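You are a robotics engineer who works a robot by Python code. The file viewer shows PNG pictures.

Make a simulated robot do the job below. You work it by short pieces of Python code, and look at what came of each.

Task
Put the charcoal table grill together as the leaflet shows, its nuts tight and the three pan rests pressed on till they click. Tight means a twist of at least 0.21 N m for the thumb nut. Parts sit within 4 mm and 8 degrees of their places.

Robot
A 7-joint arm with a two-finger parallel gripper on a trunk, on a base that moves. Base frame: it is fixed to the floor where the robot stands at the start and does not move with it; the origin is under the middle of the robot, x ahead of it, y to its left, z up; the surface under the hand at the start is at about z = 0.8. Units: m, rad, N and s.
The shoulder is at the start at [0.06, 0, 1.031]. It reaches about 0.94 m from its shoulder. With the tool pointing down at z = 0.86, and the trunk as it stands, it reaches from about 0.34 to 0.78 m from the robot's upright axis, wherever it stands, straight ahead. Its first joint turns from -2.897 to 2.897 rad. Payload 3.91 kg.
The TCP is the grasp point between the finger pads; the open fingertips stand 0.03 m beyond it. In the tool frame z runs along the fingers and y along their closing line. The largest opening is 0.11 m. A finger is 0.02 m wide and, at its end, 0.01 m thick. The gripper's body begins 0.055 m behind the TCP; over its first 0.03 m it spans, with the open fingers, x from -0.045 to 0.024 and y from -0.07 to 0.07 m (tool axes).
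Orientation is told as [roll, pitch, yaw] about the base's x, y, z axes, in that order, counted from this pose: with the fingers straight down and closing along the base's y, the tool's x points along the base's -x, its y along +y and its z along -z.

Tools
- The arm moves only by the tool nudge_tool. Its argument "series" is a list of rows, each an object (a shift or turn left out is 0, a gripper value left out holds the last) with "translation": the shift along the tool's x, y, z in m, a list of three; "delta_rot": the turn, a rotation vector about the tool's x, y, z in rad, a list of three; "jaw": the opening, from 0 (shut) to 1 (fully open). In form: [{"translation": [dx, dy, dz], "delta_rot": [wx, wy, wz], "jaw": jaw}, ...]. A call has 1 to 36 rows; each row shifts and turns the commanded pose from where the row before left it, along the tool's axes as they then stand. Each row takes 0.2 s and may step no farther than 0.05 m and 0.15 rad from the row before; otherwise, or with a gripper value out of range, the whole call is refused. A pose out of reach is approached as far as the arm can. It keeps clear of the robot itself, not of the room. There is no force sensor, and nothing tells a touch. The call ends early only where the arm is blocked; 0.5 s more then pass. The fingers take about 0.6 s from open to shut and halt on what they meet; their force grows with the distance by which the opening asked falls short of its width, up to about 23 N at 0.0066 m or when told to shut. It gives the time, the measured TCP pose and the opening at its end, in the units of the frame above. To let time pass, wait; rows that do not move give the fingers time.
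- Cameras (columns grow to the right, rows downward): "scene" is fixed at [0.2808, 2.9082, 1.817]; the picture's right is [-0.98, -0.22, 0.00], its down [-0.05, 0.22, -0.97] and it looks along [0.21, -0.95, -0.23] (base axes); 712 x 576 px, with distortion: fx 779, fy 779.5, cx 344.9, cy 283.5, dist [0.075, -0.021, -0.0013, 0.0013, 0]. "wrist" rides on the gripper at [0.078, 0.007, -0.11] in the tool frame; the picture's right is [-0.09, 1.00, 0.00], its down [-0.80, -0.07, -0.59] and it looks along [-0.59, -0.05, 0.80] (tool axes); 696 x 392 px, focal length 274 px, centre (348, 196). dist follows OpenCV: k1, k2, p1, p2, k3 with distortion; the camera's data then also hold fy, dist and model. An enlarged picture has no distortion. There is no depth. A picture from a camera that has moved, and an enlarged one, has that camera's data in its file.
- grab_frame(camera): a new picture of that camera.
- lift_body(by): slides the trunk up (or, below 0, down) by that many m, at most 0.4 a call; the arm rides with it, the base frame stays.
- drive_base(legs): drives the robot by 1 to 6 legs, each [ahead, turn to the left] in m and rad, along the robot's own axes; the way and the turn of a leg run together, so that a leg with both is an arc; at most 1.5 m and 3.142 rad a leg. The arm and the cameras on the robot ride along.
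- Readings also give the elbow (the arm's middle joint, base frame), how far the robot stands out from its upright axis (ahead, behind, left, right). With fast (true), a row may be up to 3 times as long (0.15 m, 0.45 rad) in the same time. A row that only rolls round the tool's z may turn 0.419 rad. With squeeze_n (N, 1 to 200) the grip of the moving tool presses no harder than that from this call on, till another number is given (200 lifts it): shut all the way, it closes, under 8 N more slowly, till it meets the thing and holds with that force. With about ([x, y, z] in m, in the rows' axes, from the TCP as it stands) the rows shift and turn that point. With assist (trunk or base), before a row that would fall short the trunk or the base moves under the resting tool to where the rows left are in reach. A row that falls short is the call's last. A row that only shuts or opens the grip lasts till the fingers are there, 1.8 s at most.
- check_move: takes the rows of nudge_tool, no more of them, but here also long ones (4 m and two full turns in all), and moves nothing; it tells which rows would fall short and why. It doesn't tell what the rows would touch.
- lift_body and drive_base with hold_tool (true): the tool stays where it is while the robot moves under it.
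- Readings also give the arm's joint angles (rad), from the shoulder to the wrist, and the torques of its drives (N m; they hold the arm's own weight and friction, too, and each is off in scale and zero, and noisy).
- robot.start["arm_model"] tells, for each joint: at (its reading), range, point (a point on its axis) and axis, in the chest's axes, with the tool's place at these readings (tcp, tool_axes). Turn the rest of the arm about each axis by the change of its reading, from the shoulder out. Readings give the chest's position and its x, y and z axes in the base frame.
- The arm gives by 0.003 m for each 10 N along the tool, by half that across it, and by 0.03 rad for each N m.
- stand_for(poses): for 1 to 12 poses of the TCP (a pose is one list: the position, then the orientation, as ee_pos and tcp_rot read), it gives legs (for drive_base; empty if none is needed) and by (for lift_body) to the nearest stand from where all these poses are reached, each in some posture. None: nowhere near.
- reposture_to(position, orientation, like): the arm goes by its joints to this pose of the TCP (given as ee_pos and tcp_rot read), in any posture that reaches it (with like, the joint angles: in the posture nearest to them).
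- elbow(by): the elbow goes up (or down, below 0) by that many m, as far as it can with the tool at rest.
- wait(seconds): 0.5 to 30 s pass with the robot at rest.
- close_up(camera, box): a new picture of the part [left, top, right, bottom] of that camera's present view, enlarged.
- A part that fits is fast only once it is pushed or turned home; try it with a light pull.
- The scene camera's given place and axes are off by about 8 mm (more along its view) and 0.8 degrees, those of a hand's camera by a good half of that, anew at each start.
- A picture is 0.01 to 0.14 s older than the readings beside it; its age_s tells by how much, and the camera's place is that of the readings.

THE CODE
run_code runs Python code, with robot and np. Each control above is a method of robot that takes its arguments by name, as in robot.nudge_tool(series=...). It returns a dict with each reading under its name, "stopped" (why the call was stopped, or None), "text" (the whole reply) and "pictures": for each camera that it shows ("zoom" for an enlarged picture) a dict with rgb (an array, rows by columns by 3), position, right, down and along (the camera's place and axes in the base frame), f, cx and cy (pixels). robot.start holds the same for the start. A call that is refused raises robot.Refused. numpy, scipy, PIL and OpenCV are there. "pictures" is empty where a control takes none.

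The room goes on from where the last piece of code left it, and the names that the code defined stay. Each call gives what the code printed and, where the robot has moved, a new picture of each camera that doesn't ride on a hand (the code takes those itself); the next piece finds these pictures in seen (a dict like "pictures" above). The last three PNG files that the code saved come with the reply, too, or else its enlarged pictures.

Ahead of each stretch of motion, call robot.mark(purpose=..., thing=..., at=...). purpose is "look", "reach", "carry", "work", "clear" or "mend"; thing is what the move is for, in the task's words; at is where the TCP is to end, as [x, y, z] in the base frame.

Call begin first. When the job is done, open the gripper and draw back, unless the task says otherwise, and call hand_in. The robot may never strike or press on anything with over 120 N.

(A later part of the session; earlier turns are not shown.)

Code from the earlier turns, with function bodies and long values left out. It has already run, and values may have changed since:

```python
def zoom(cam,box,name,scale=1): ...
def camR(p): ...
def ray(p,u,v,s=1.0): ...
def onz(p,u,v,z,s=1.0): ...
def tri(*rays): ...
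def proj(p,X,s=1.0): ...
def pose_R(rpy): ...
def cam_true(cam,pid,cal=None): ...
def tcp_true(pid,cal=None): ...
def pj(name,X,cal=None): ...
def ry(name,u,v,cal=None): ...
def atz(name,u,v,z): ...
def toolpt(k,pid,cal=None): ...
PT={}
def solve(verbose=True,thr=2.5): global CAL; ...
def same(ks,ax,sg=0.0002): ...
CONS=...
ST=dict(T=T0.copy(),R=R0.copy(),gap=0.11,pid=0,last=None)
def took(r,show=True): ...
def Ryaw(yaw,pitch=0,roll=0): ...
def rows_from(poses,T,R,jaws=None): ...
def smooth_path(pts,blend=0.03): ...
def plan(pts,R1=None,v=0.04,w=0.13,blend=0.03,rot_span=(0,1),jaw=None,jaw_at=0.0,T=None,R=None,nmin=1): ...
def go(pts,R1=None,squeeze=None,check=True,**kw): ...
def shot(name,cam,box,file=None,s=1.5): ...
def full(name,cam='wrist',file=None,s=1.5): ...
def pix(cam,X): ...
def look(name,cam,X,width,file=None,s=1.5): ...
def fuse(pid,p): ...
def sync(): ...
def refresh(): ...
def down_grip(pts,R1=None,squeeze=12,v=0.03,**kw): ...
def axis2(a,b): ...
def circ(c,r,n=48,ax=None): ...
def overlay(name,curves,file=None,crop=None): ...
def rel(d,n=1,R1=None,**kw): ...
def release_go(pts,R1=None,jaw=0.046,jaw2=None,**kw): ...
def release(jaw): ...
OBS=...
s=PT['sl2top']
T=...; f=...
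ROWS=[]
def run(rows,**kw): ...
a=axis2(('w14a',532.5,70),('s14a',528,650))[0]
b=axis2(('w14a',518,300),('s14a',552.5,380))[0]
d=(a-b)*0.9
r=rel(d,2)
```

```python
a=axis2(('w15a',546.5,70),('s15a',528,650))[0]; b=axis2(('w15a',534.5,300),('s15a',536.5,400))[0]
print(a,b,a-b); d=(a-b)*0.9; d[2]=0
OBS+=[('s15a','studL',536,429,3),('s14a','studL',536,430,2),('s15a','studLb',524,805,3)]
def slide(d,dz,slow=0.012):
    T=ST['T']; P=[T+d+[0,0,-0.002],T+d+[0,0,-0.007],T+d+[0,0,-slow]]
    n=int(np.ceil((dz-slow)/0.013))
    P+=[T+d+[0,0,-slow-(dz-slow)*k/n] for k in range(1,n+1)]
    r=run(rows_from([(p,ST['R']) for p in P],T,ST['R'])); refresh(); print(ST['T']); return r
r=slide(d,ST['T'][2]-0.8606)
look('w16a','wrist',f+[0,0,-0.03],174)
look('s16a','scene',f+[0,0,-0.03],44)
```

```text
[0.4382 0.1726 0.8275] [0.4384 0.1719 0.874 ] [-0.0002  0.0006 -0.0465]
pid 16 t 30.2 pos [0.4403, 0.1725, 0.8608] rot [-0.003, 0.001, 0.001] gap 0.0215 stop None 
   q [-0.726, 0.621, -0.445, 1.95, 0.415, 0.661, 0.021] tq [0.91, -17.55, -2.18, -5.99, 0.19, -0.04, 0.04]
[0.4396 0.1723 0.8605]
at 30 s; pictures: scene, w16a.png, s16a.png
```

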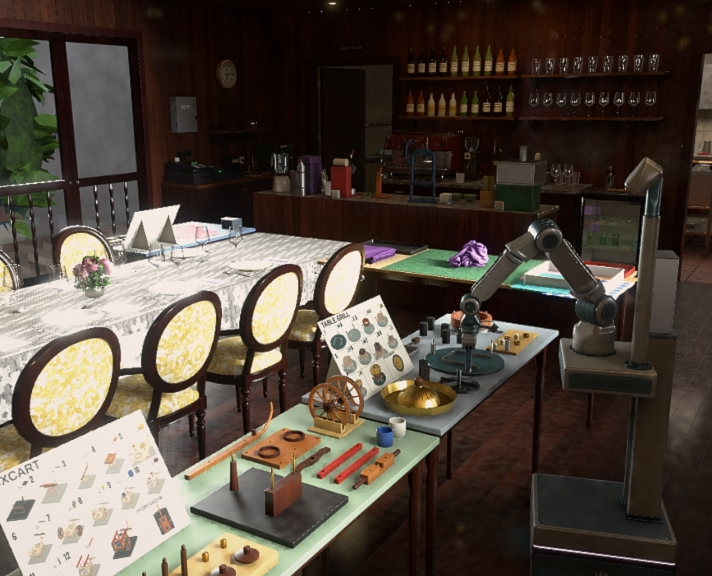

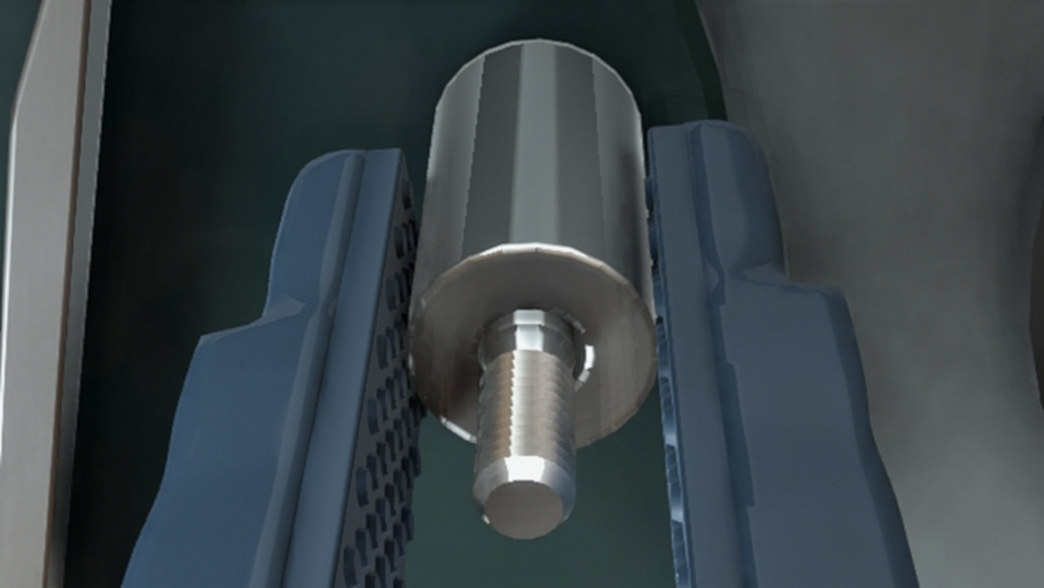

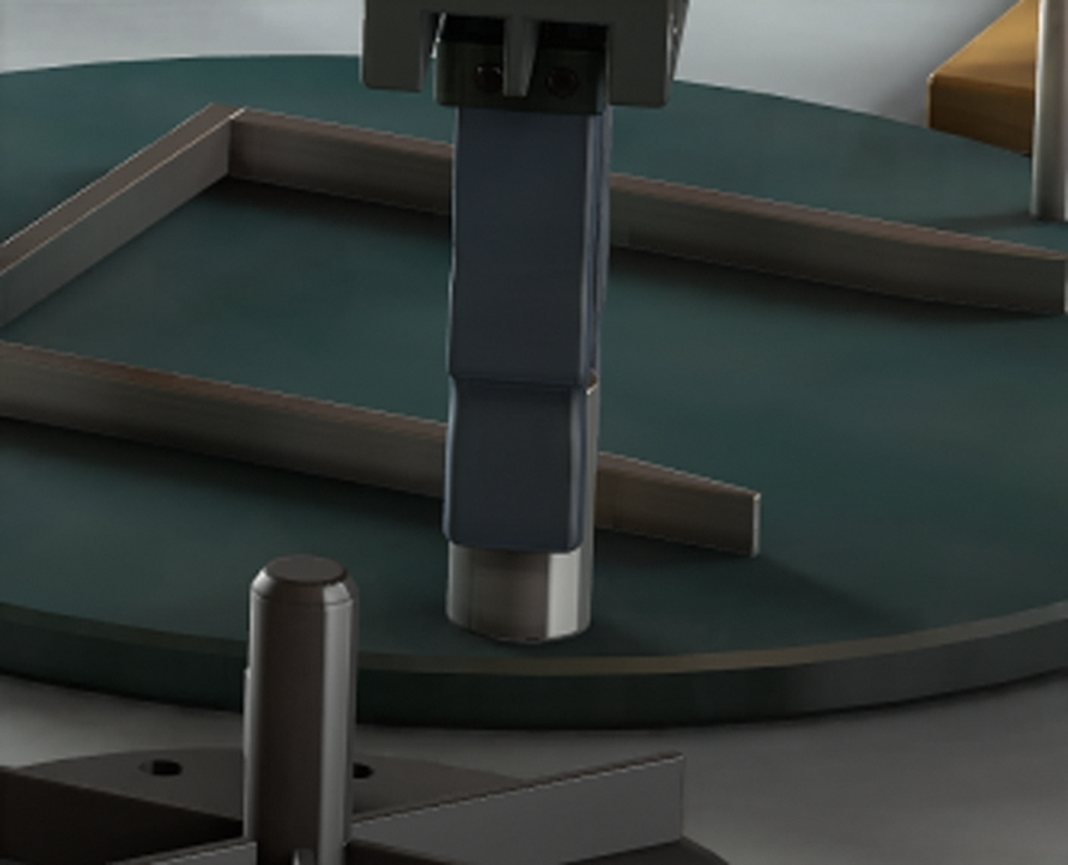

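```python
OBS+=[('w16a','studL',525,510,2)]
robot.mark(purpose='clear',thing='second sleeve',at=[float(a) for a in ST['T']])
release(0.046); refresh()
full('w17'); shot('w17b','wrist',[60,60,300,260]); shot('w17c','wrist',[430,90,696,260])
s=PT['sl3top']; T=ST['T']
robot.mark(purpose='reach',thing='third sleeve',at=[s[0],s[1],0.86])
r=go([[T[0],T[1],0.94],[s[0],s[1],0.94],[s[0],s[1],0.895]],Ryaw(0),blend=0.025,v=0.045); refresh(); print(ST['T'])
look('w18a','wrist',s,200); full('w18')
```

```text
pid 17 t 30.8 pos [0.4405, 0.1727, 0.8607] rot [-0.003, 0.001, 0.001] gap 0.0465 stop None 
   q [-0.726, 0.623, -0.445, 1.95, 0.415, 0.661, 0.021] tq [0.39, -16.97, -2.38, -5.13, 0.0, 0.09, 0.06]
pid 18 t 33.7 pos [0.3086, -0.1127, 0.8949] rot [0.0, -0.001, 0.002] gap 0.0465 stop None 
   q [-0.251, 0.309, -0.667, 2.403, 0.387, 0.525, -0.733] tq [-0.27, -9.78, -1.44, -4.43, 0.06, -0.01, 0.12]
[ 0.3083 -0.1128  0.8948]
at 34 s; pictures: scene, w17c.png, w18a.png, w18.png
```

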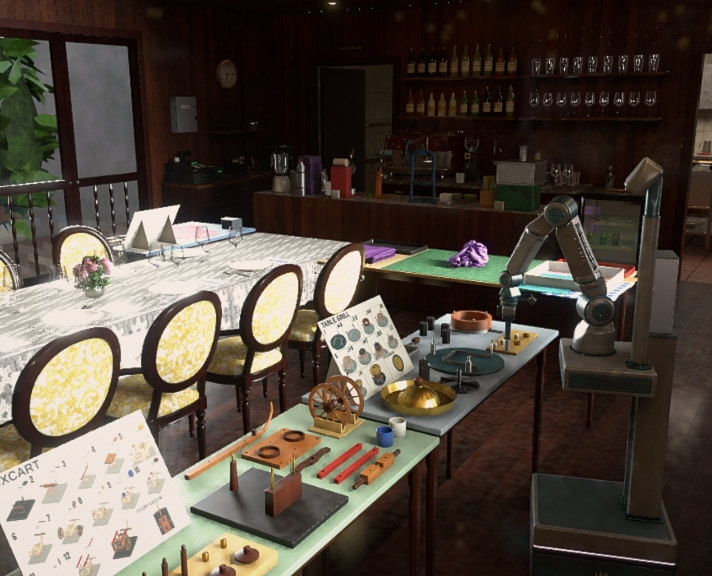

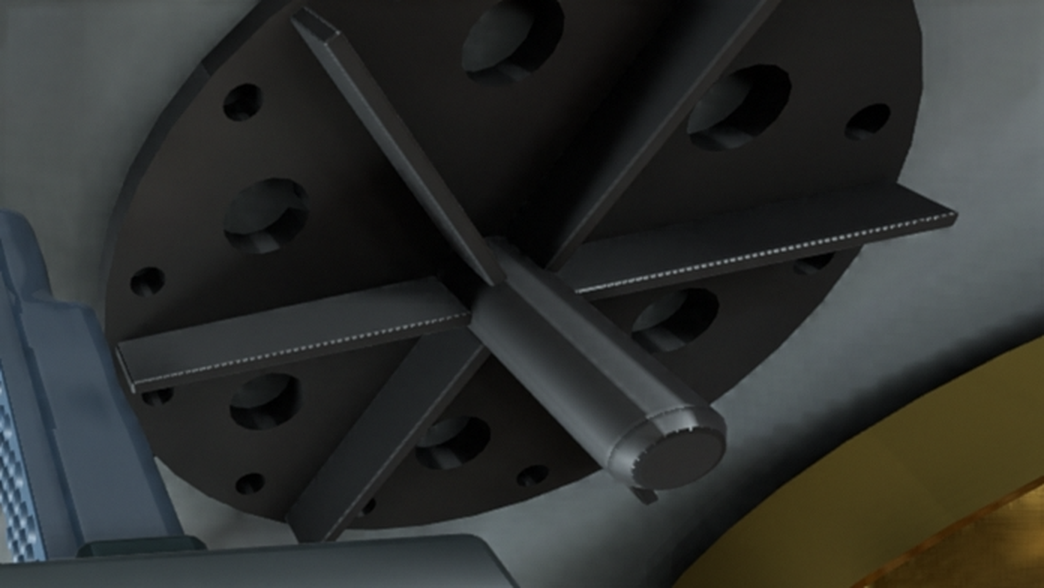

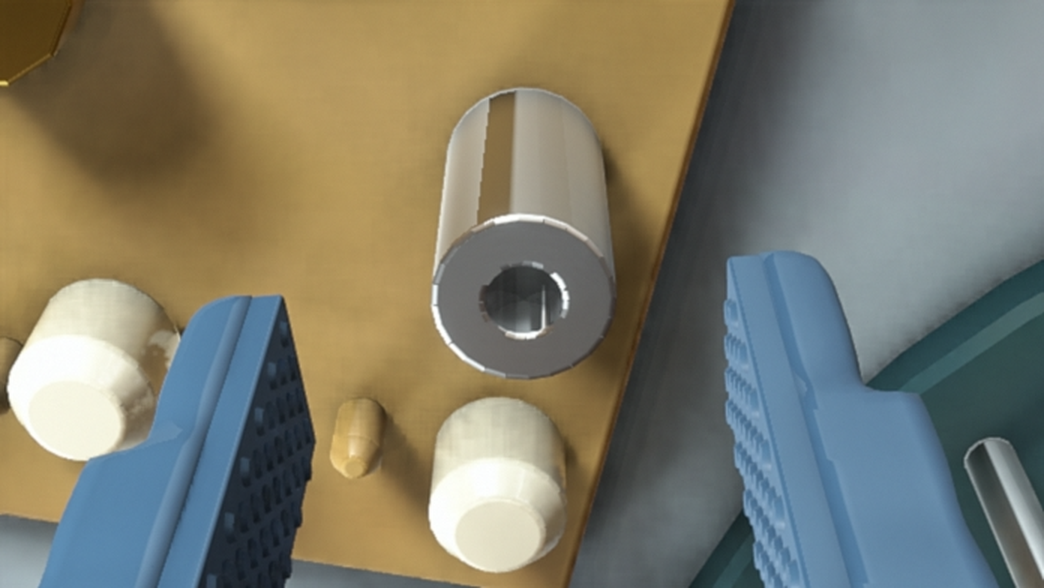

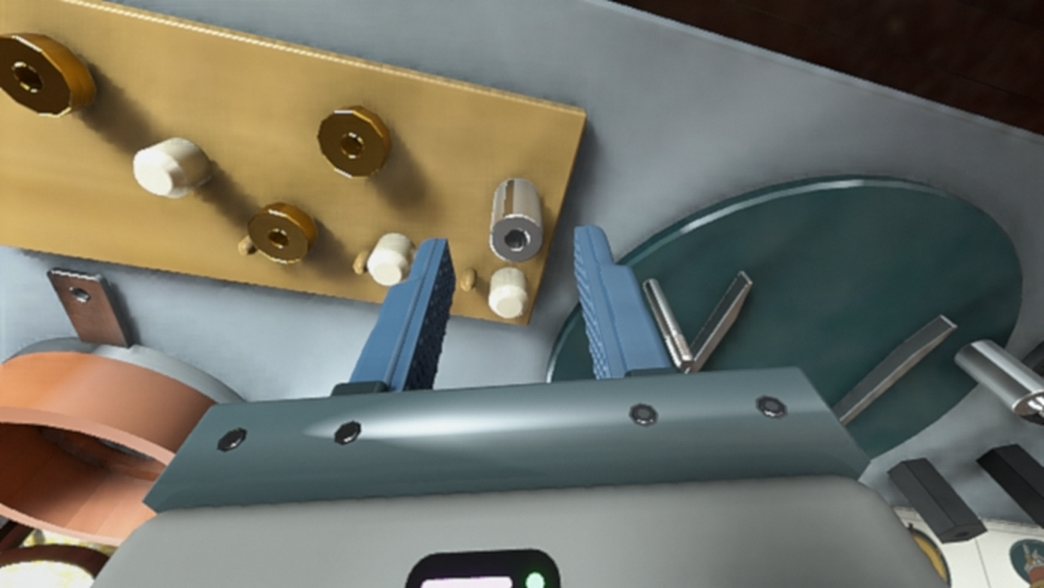

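```python
OBS+=[('w18a','sl3top',524,300,2),('w18a','rest3',500,536,3),('w18a','rest2',76,419,3),('w18a','studRb',988,462,4),('w17c','gratepost',678,458,3),
      ('w18','nut1',28,77,1),('w18','nut2',277,238,1),('w18','nut3',351,145,1),('w18','lug0',80,295,1),('w18','trayB',585,113,1.2),('w18','trayC',528,323,1.2),
      ('w18','coal5',965,532,1.5),('w18a','fLn',282,295,3),('w18a','fRn',726,257,3)]
sd=solve(); sync(); s=PT['sl3top']; print(s,ST['T'],PT['studF'],PT['studL'],PT['studR'])
r=down_grip([[s[0],s[1],0.860]],Ryaw(0),nmin=4,v=0.02); print(ST['T']); zg=ST['T'][2]
if 0.018<r['finger_gap']<0.024:
    f=PT['studR']; T=ST['T']
    robot.mark(purpose='carry',thing='third sleeve to the right stud',at=[f[0],f[1],0.860])
    r=go([[T[0],T[1],0.94],[f[0],f[1],0.94],[f[0],f[1],0.926]],Ryaw(0),blend=0.025,v=0.03)
    refresh(); print(ST['T'])
    look('w20a','wrist',f+[0,0,0.0],130)
    look('s20a','scene',f+[0,0,0.0],44)
else: full('w19')
```

```text
scene [ 0.0004 -0.0082 -0.0115 -0.0089 -0.0043  0.0024] sd [0.0036 0.0035 0.0039 0.0012 0.0011 0.0011]
wrist [0.0031 0.0026 0.0042 0.0014 0.0051 0.0075] sd [0.0002 0.0002 0.0003 0.0015 0.0011 0.001 ]
rms 0.5811445670866462
[ 0.3083 -0.1116  0.8516] [ 0.3077 -0.1128  0.8947] [0.587  0.0026 0.8731] [0.4384 0.1717 0.8731] [ 0.366  -0.0412  0.8731]
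pid 19 t 36.1 pos [0.3093, -0.1122, 0.8584] rot [0.0, -0.001, 0.002] gap 0.0214 stop None 
   q [-0.145, 0.4, -0.552, 2.419, 0.515, 0.428, -0.846] tq [0.46, -10.87, -1.56, -4.13, 0.02, 0.1, 0.08]
[ 0.3094 -0.112   0.8589]
pid 20 t 38.1 pos [0.3657, -0.0397, 0.9278] rot [0.0, 0.001, 0.0] gap 0.0213 stop None 
   q [-0.496, 0.304, -0.679, 2.257, 0.309, 0.67, -0.407] tq [0.86, -11.42, -1.39, -5.42, 0.16, 0.01, 0.0]
[ 0.3653 -0.0394  0.9274]
at 38 s; pictures: scene, w20a.png, s20a.png
```

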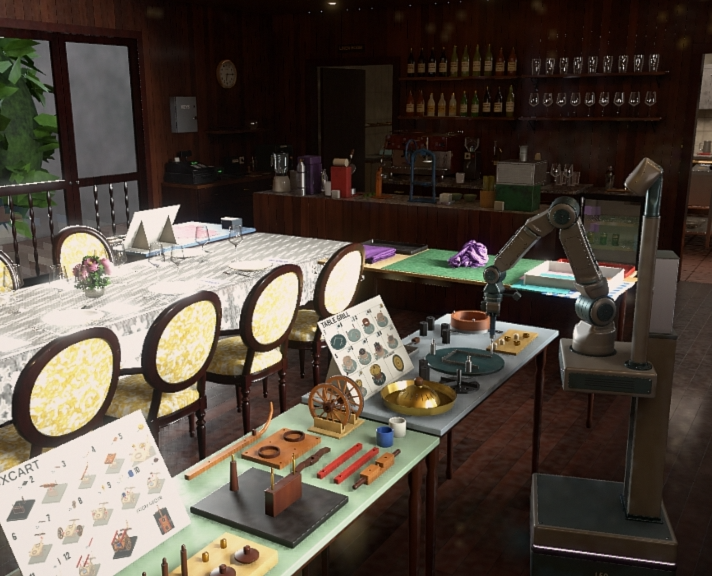

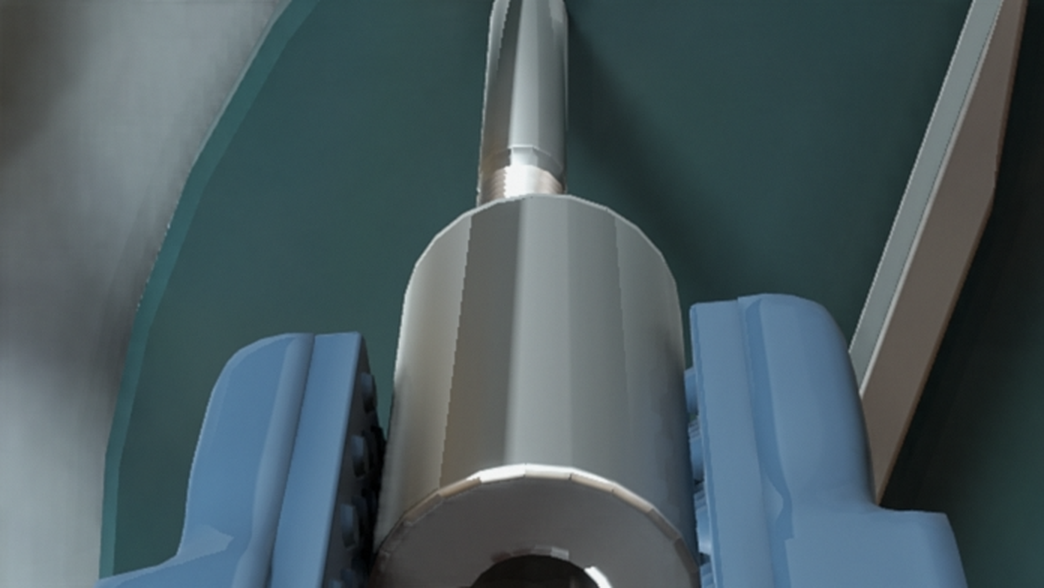

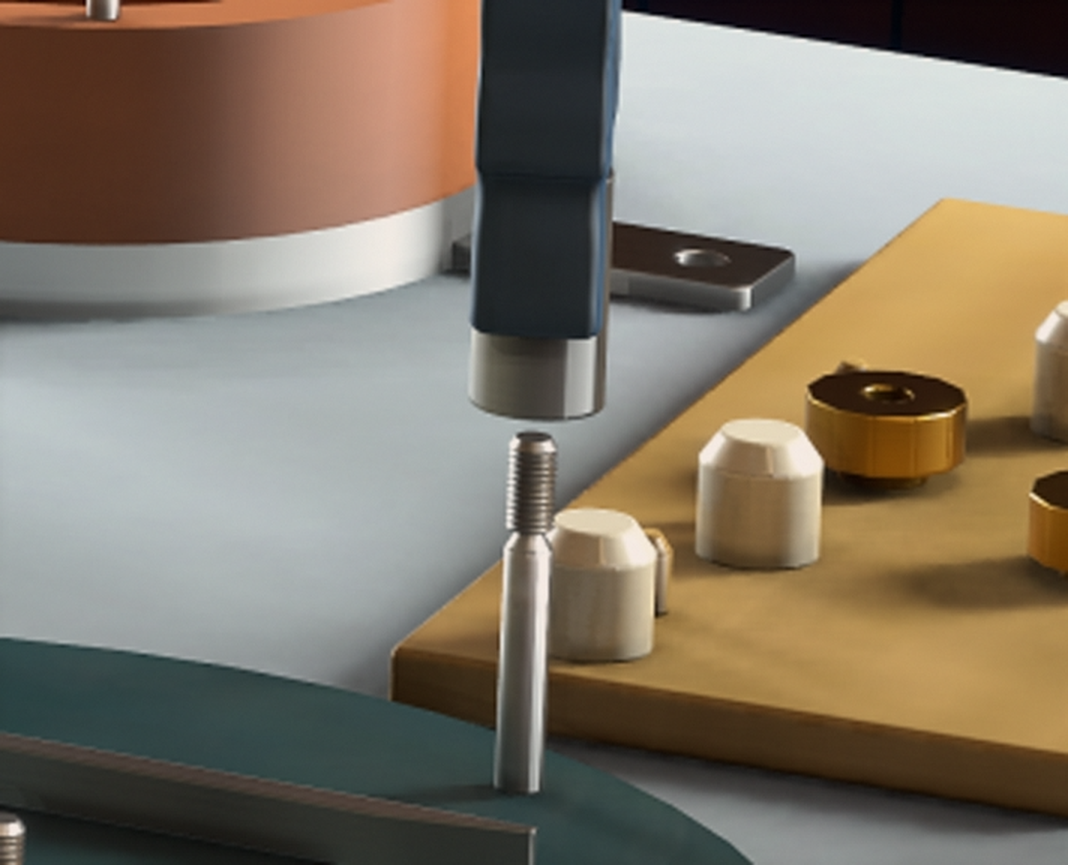

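```python
a=axis2(('w20a',527,70),('s20a',523.5,650))[0]; b=axis2(('w20a',542,320),('s20a',537,390))[0]
print(a,b,a-b); d=(a-b)*0.95; d[2]=0
OBS+=[('s20a','studR',534,437,2),('s20a','studRb',517,788,3),('s20a','lug0',701,258,2),('s20a','nut2',887,392,2)]
r=slide(d,ST['T'][2]-0.860)
look('w21a','wrist',f+[0,0,-0.03],174)
look('s21a','scene',f+[0,0,-0.03],44)
```

```text
[ 0.3658 -0.0414  0.8256] [ 0.3654 -0.0394  0.8791] [ 0.0004 -0.002  -0.0535]
pid 21 t 40.1 pos [0.3648, -0.0411, 0.8585] rot [0.0, -0.001, 0.002] gap 0.0213 stop None 
   q [-0.344, 0.459, -0.525, 2.297, 0.492, 0.492, -0.576] tq [0.73, -13.81, -1.55, -3.96, 0.16, -0.02, 0.02]
[ 0.365  -0.0409  0.8592]
at 40 s; pictures: scene, w21a.png, s21a.png
```

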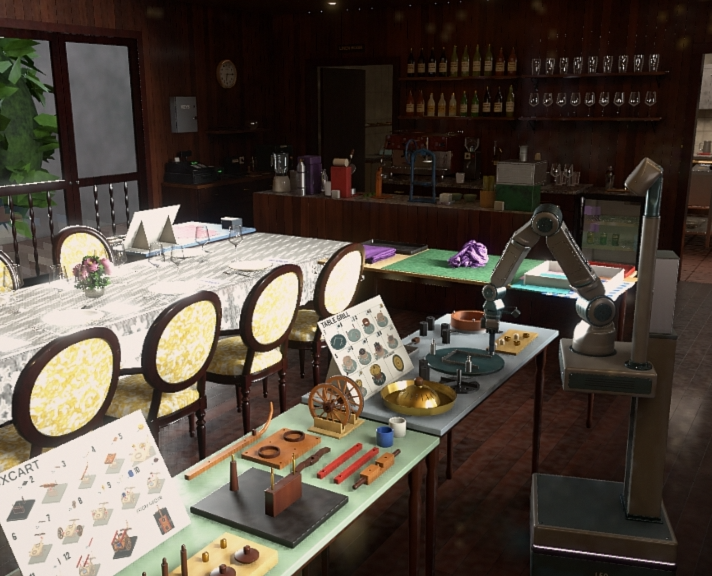

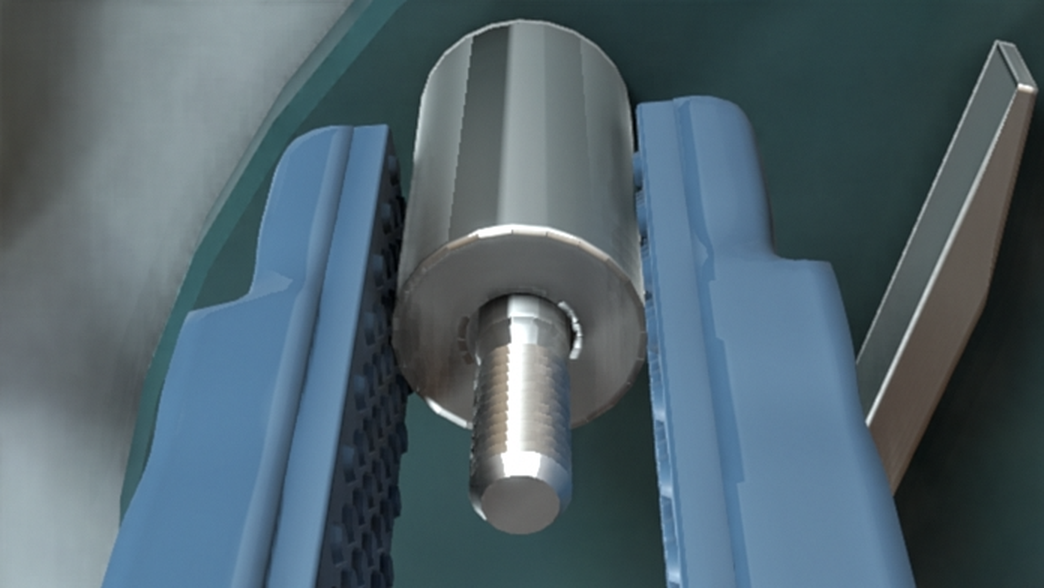

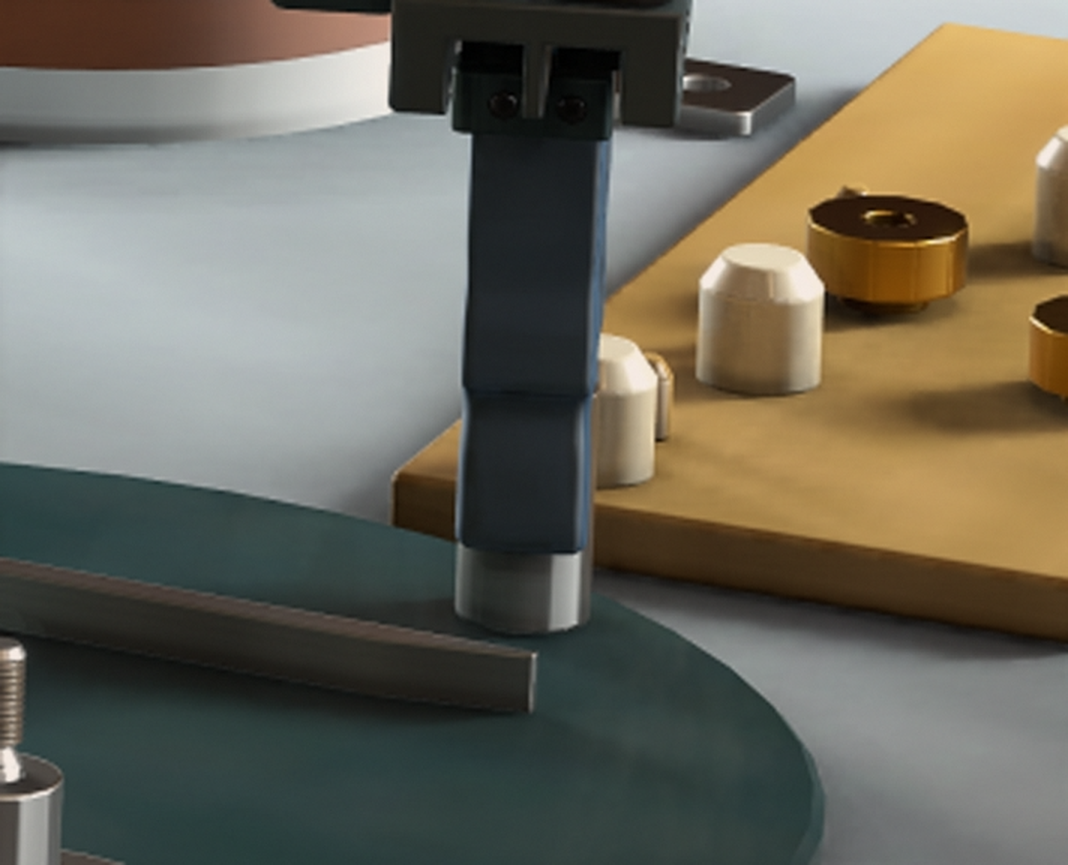

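```python
OBS+=[('w21a','studR',520,505,2),('w_pot','lug1',603,491,2.5),('w_pot','lug2',105,410,2.5)]
CONS.append(same(['lug0','lug1','lug2'],2))
sd=solve(); sync()
for k in ['lug0','lug1','lug2','pinA','pinB','pinC','studF','studL','studR']: print(k,PT[k],sd[k])
def tri_fit(P):
    P=np.array(P); c=P.mean(0); a=np.arctan2(P[:,1]-c[1],P[:,0]-c[0]); return c,np.linalg.norm((P-c)[:,:2],axis=1),np.degrees(a)
print(tri_fit([PT[k] for k in('lug0','lug1','lug2')])); print(tri_fit([PT[k] for k in('pinA','pinB','pinC')])); print(tri_fit([PT[k] for k in('studF','studL','studR')]))
c=tri_fit([PT[k] for k in('lug0','lug1','lug2')])[0]
C=lambda z:[c[0],c[1],z]
cs=[circ(C(0.8545),0.088),circ(C(0.8545),0.073),circ(C(0.814),0.073),circ(C(0.814),0.06),circ(C(0.80),0.06)]
overlay('w_pot',cs,'a.png'); overlay('pot',cs,'b.png')
```

```text
scene [ 0.0003 -0.0076 -0.0118 -0.0088 -0.0044  0.0023] sd [0.0036 0.0034 0.0039 0.0012 0.0011 0.0011]
wrist [0.0031 0.0026 0.0041 0.0019 0.0051 0.0074] sd [0.0002 0.0002 0.0003 0.0015 0.0011 0.001 ]
rms 0.5716283587667874
lug0 [ 0.3465 -0.3719  0.8044] [0.0004 0.0004 0.0004]
lug1 [ 0.5676 -0.3284  0.8044] [0.0019 0.0012 0.0004]
lug2 [ 0.4944 -0.5418  0.8044] [0.0017 0.0014 0.0004]
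pinA [ 0.4079 -0.4667  0.8646] [0.0008 0.0011 0.0007]
pinB [ 0.4539 -0.3343  0.8646] [0.0008 0.001  0.0007]
pinC [ 0.5463 -0.4414  0.8646] [0.0009 0.0038 0.0007]
studF [0.587  0.0027 0.8729] [0.0004 0.0006 0.0004]
studL [0.4384 0.1717 0.873 ] [0.0004 0.0004 0.0003]
studR [ 0.3656 -0.041   0.8729] [0.0003 0.0004 0.0003]
(array([ 0.4695, -0.414 ,  0.8044]), array([0.13  , 0.1302, 0.1302]), array([161.1022,  41.1185, -78.9619]))
(array([ 0.4694, -0.4141,  0.8646]), array([0.0809, 0.0813, 0.0817]), array([-139.4985,  100.9641,  -19.5078]))
(array([0.4637, 0.0445, 0.873 ]), array([0.1302, 0.1298, 0.1301]), array([ -18.7208,  101.2186, -138.9174]))
at 40 s; pictures: a.png, b.png
```

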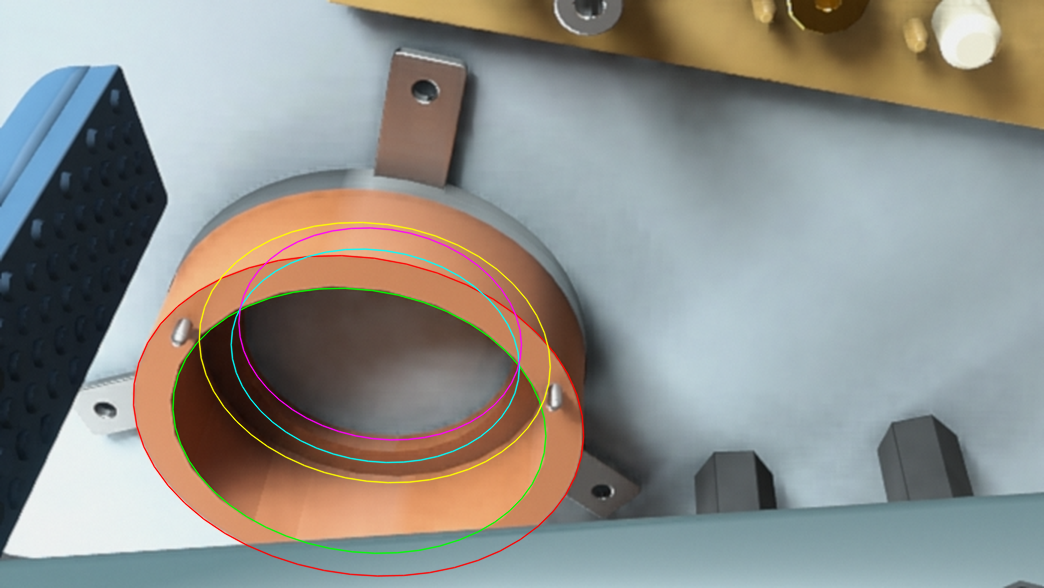

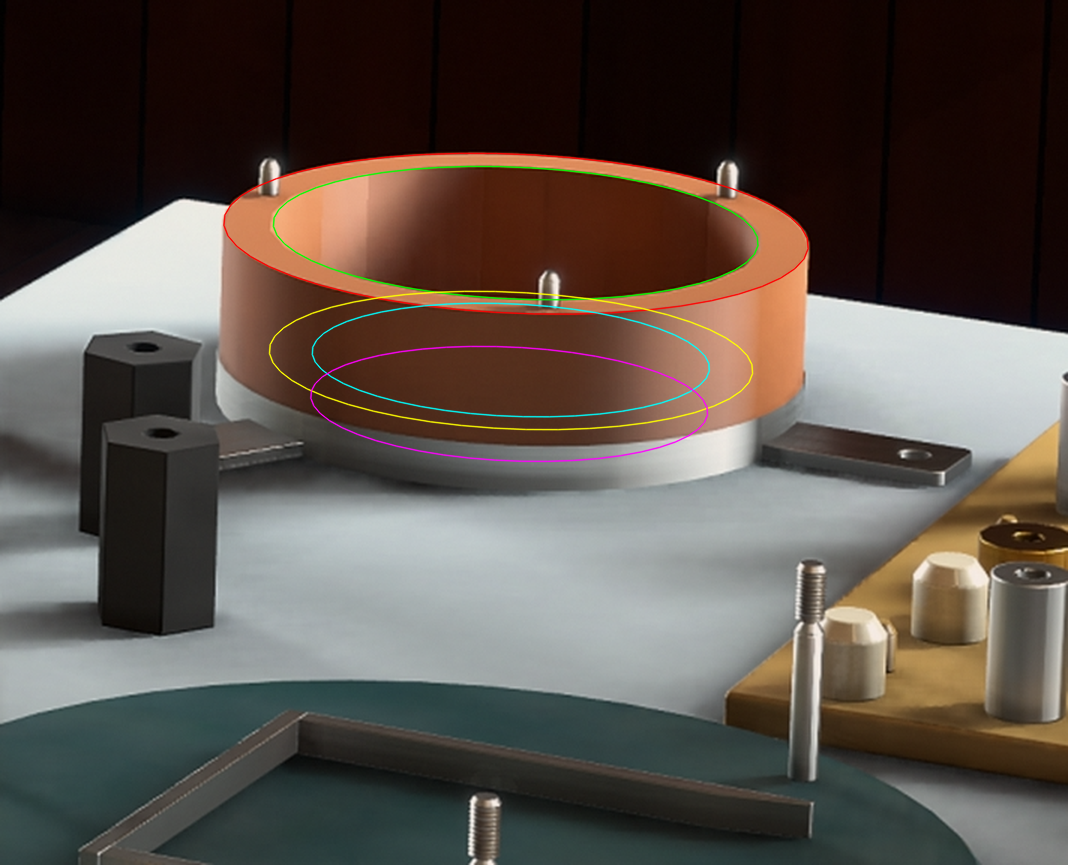

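```python
robot.mark(purpose='clear',thing='third sleeve',at=[float(a) for a in ST['T']])
release(0.046); refresh()
potc=c.copy(); th=np.radians(161.1)
g=potc+0.0806*np.array([np.cos(th),np.sin(th),0]); T=ST['T']
robot.mark(purpose='reach',thing='fire pot',at=[g[0],g[1],0.846])
r=go([[T[0],T[1],0.94],[g[0],g[1],0.94],[g[0],g[1],0.90]],Ryaw(th-np.pi/2),blend=0.025,v=0.045,rot_span=(0.12,0.92),w=0.145); refresh(); print(ST['T'],g)
full('w23'); look('w23a','wrist',[g[0],g[1],0.84],260); look('s23a','scene',[0.45,-0.40,0.85],90)
```

```text
pid 22 t 40.6 pos [0.3649, -0.041, 0.8584] rot [0.0, -0.001, 0.002] gap 0.0457 stop None 
   q [-0.344, 0.459, -0.524, 2.297, 0.492, 0.492, -0.576] tq [0.44, -12.98, -2.06, -3.9, 0.02, 0.09, 0.08]
pid 23 t 43.8 pos [0.3938, -0.3893, 0.9018] rot [0.003, 0.004, 1.24] gap 0.0457 stop None 
   q [0.513, 0.7, -0.382, 1.614, 0.311, 0.888, -2.25] tq [0.78, -19.52, -2.55, -6.7, 0.07, -0.07, 0.05]
[ 0.3939 -0.3892  0.9019] [ 0.3933 -0.3879  0.8044]
at 44 s; pictures: scene, w23.png, w23a.png, s23a.png
```

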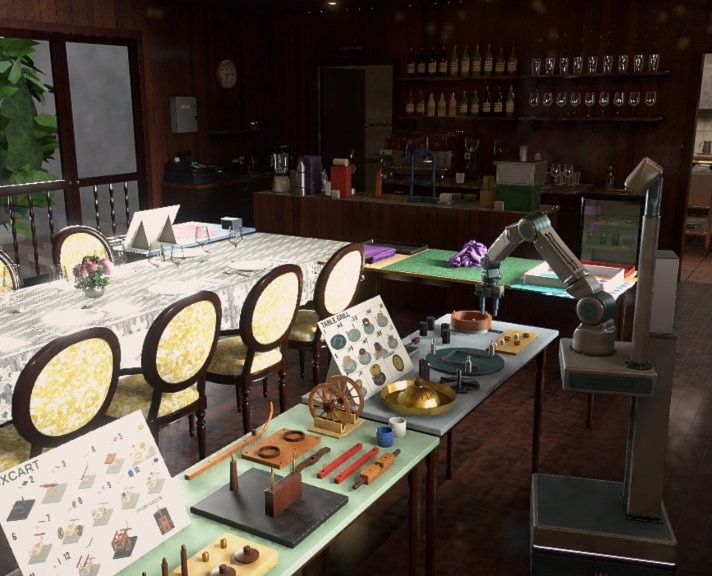

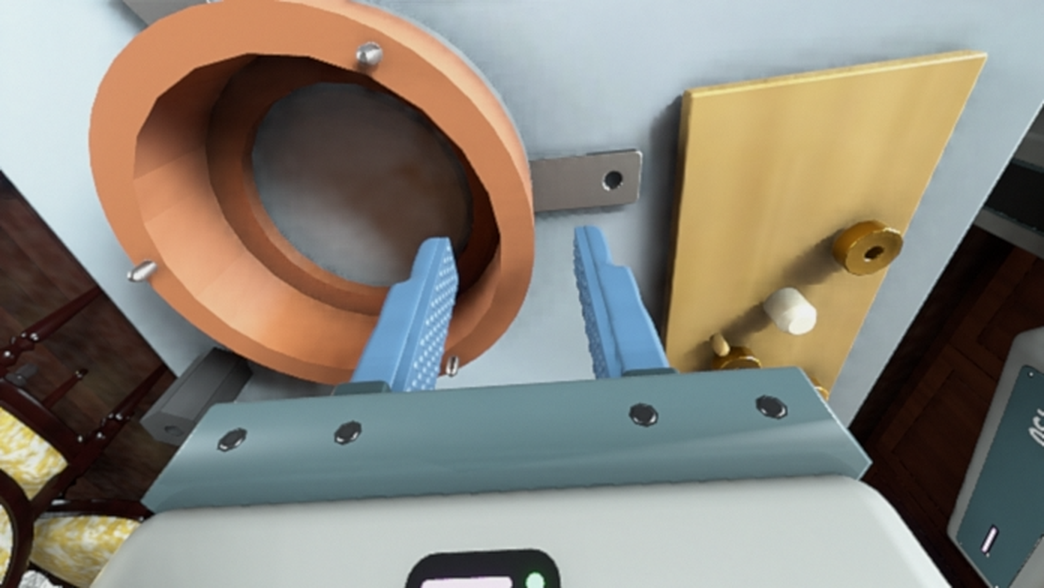

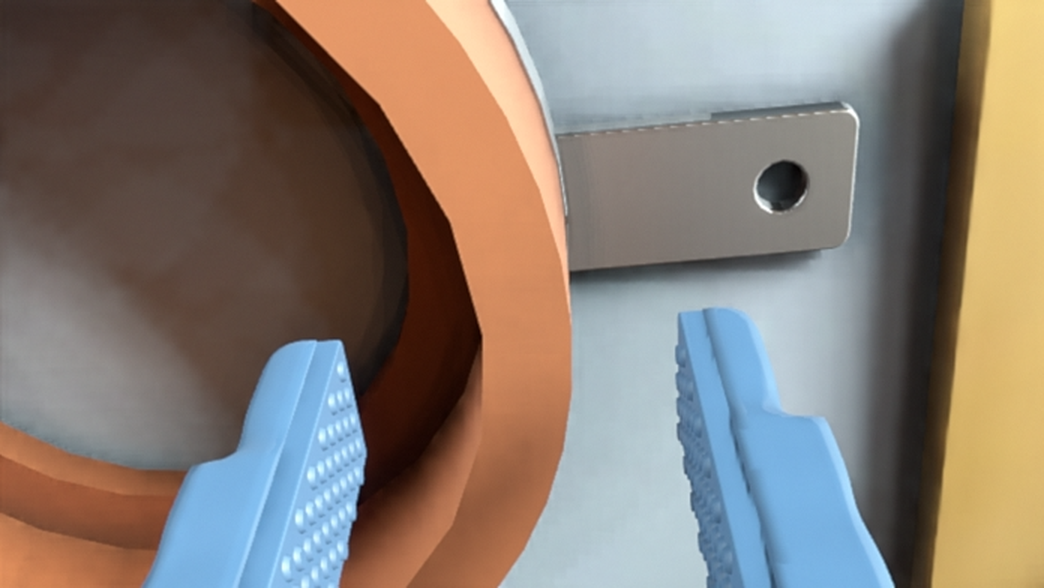

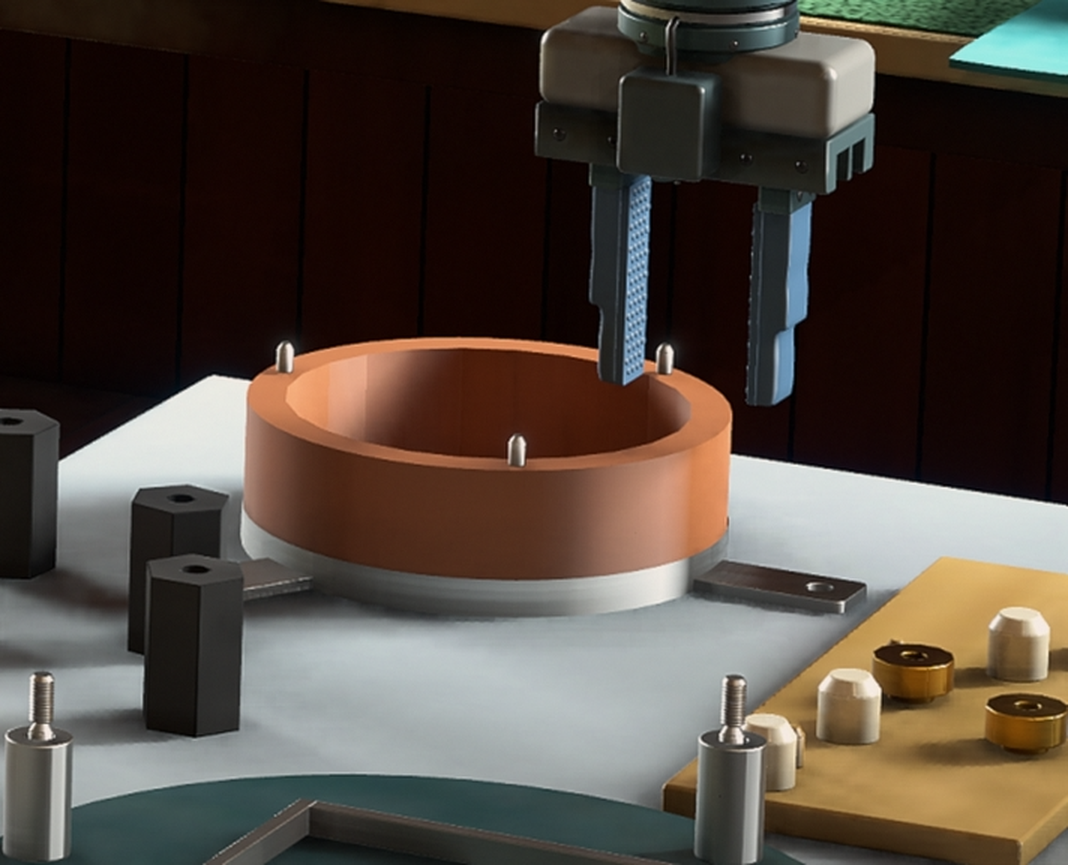

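```python
OBS+=[('w23a','lug0',781,187,2),('w23','pinA',367,59,1.5),('w23','pinC',133,276,1.5),('w23','pinB',450,373,1.5),('w23','nut1',876,253,1),('w23','trayA',986,56,1.2),('w23','trayD',691,95,1.2),
      ('w23a','fLn',342,340,2.5),('w23a','fRn',679,313,2.5),('w23','coal3',172,431,1.5),('coal','coal3',713,275,2.5)]
CONS[7]=same(['coal5','coal6','coal3'],2)
sd=solve(); sync()
potc,rr,aa=tri_fit([PT[k] for k in('lug0','lug1','lug2')]); print(potc,rr,aa,tri_fit([PT[k] for k in('pinA','pinB','pinC')]),ST['T'])
g=PT['lug0']-0.0495*np.array([np.cos(th),np.sin(th),0])
r=down_grip([[g[0],g[1],0.847]],Ryaw(th-np.pi/2),nmin=4,v=0.02,squeeze=200); print(ST['T'],g)
PG=ST['pid']
full('w24'); look('s24a','scene',[0.45,-0.40,0.83],90)
if 0.012<r['finger_gap']<0.018:
    robot.mark(purpose='carry',thing='fire pot onto the studs',at=[0.448,0.123,0.899])
    r=rel([0,0,0.03],4,v=0.012); refresh(); print(ST['T'])
    full('w25'); look('s25a','scene',[0.45,-0.40,0.83],90)
```

```text
scene [ 0.0004 -0.0069 -0.0109 -0.009  -0.0043  0.0023] sd [0.0034 0.0033 0.0038 0.0011 0.001  0.0011]
wrist [0.003  0.0025 0.0041 0.0027 0.0052 0.0076] sd [0.0002 0.0002 0.0003 0.0014 0.001  0.001 ]
rms 4.352314511973098
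  big ('s4a', 'fRon', 589, 425, 3) [-7.6332  0.4142]
  big ('w23', 'coal3', 172, 431, 1.5) [102.2191  -5.8984]
  big ('coal', 'coal3', 713, 275, 2.5) [ -6.4314 -63.7468]
[ 0.4692 -0.414   0.8044] [0.1298 0.1301 0.13  ] [161.1097  41.1361 -79.0021] (array([ 0.4689, -0.4141,  0.864 ]), array([0.0805, 0.0803, 0.0808]), array([-139.5549,  100.7111,  -19.3139])) [ 0.3942 -0.3891  0.9017]
pid 24 t 45.6 pos [0.394, -0.3868, 0.8464] rot [-0.002, -0.004, 1.242] gap 0.0142 stop None 
   q [0.545, 0.778, -0.333, 1.644, 0.339, 0.775, -2.276] tq [-0.1, -20.23, -2.34, -6.76, -0.04, -0.13, -0.12]
[ 0.3938 -0.3863  0.8469] [ 0.3932 -0.388   0.8044]
pid 25 t 47.0 pos [0.3944, -0.3888, 0.8761] rot [0.009, -0.001, 1.246] gap 0.0142 stop None 
   q [0.517, 0.738, -0.374, 1.627, 0.328, 0.846, -2.271] tq [0.93, -25.92, -2.93, -9.35, 0.4, -0.37, 0.02]
[ 0.3944 -0.388   0.8761]
at 47 s; pictures: scene, s24a.png, w25.png, s25a.png
```

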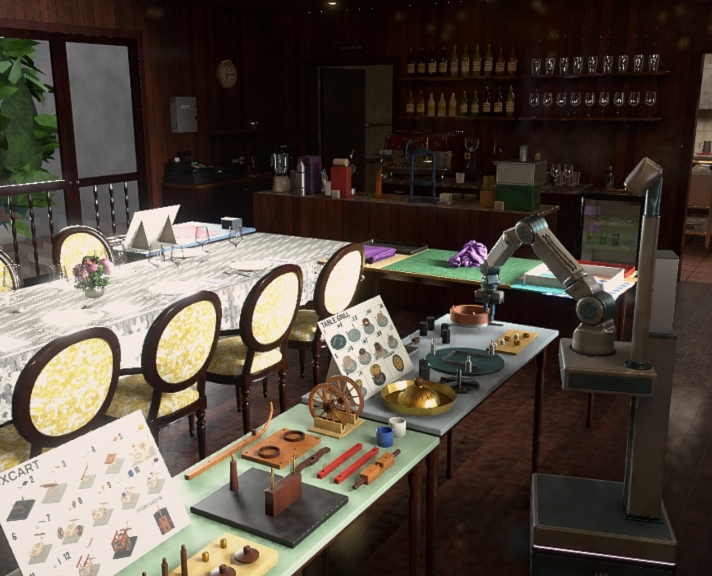

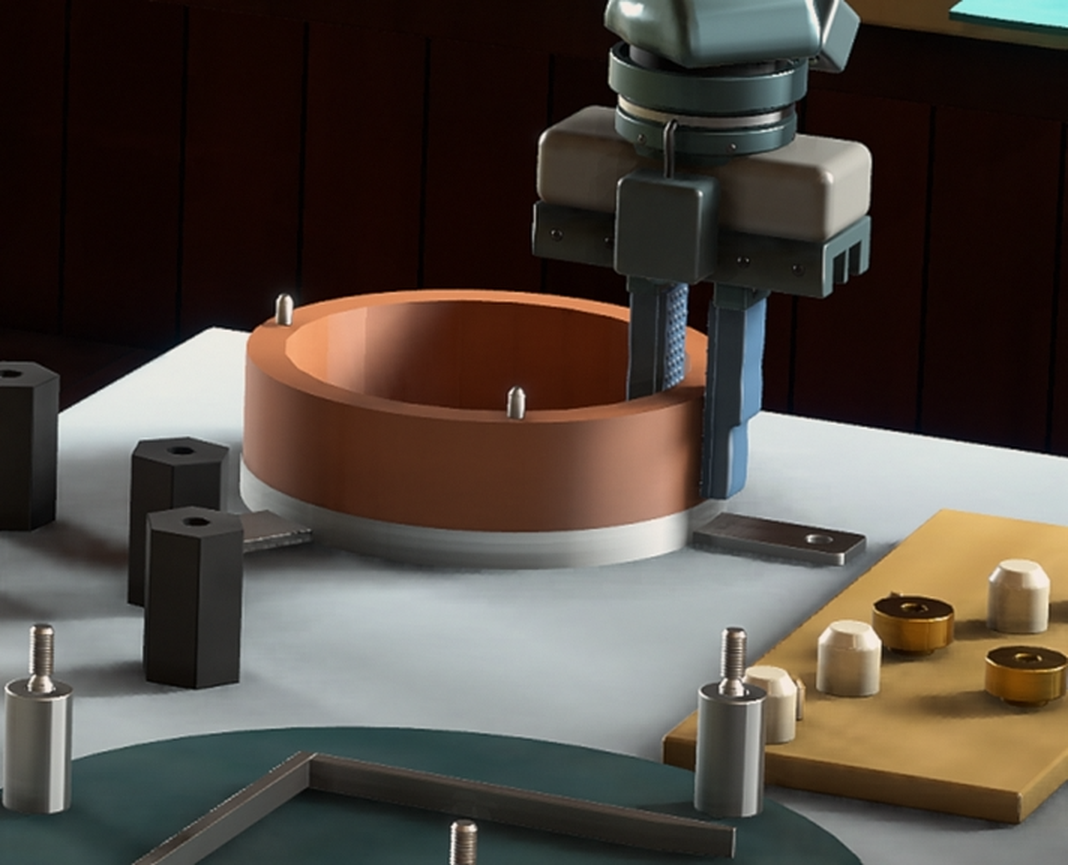

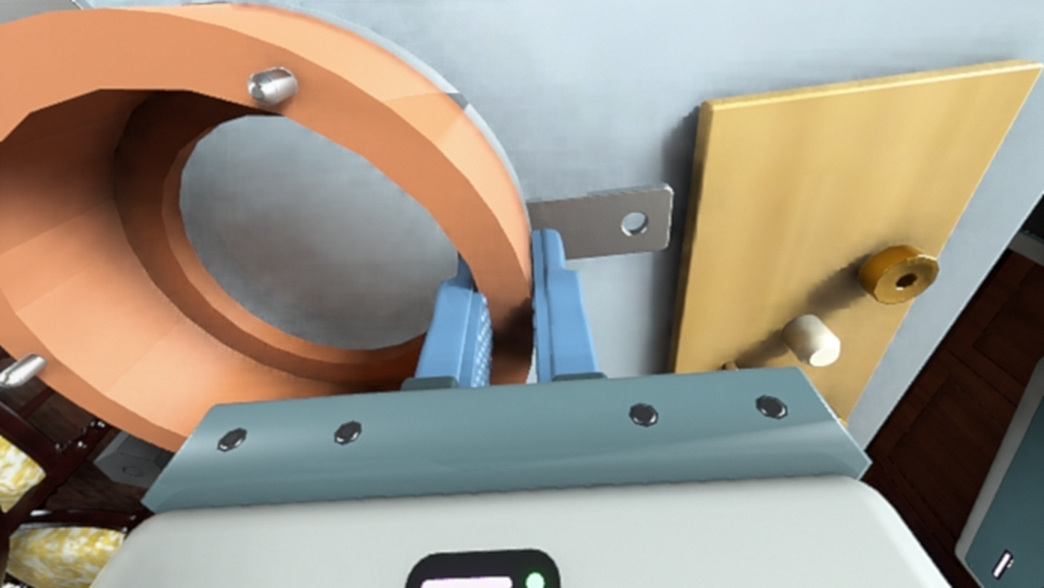

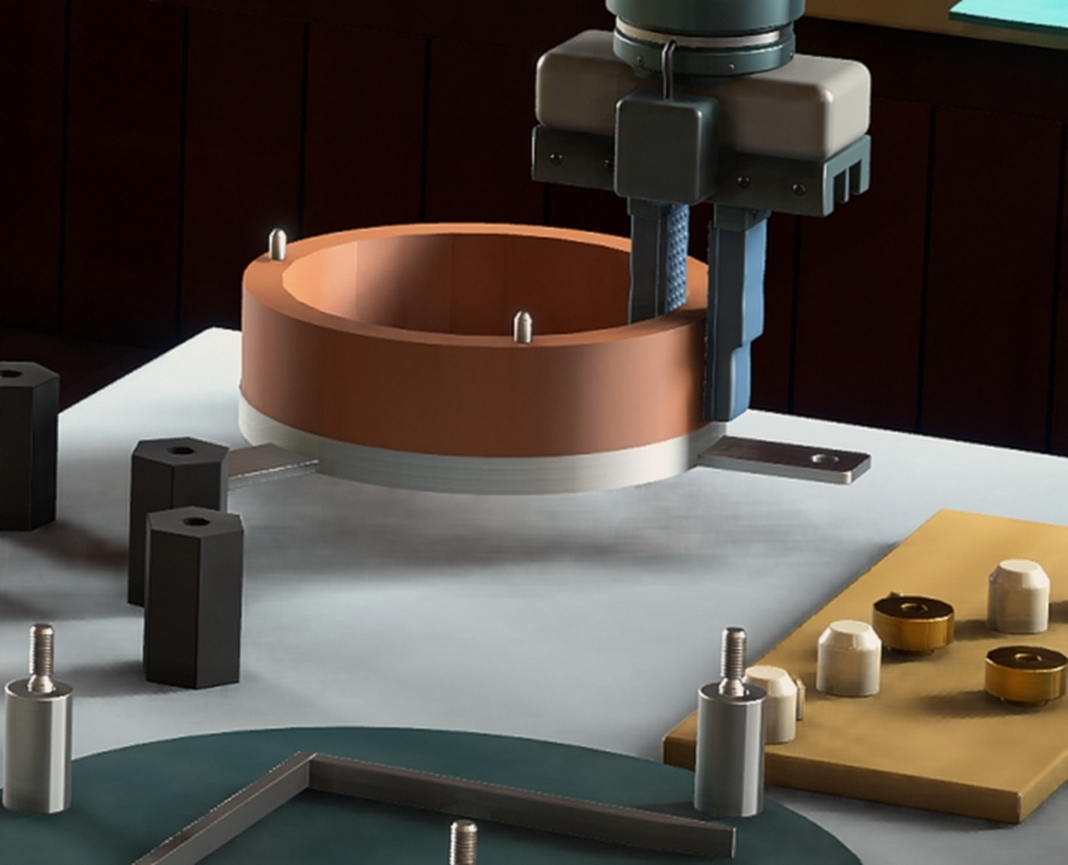

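```python
OBS=[(o[0],'coal1',*o[2:]) if (o[0],o[1])==('w23','coal3') else o for o in OBS]
OBS+=[('coal','coal1',507,183,2.5),('w25','nut1',906,280,1),('w25','trayA',1040,68,1.5),('w25','trayD',708,108,1.2)]
CONS[7]=same(['coal5','coal6','coal3','coal1'],2); PT['coal3']=np.array([0.569,-0.2666,0.855])
sd=solve(); sync()
shot('w25a','wrist',[110,10,290,110]); shot('w25b','wrist',[330,100,470,200]); shot('w25c','wrist',[0,200,120,290])
```

```text
scene [ 0.0006 -0.0082 -0.0121 -0.0088 -0.0043  0.0022] sd [0.0034 0.0033 0.0035 0.001  0.001  0.001 ]
wrist [0.0031 0.0027 0.004  0.0019 0.0047 0.007 ] sd [0.0002 0.0002 0.0003 0.0014 0.001  0.001 ]
rms 0.5878521366501955
at 47 s; pictures: w25a.png, w25b.png, w25c.png
```

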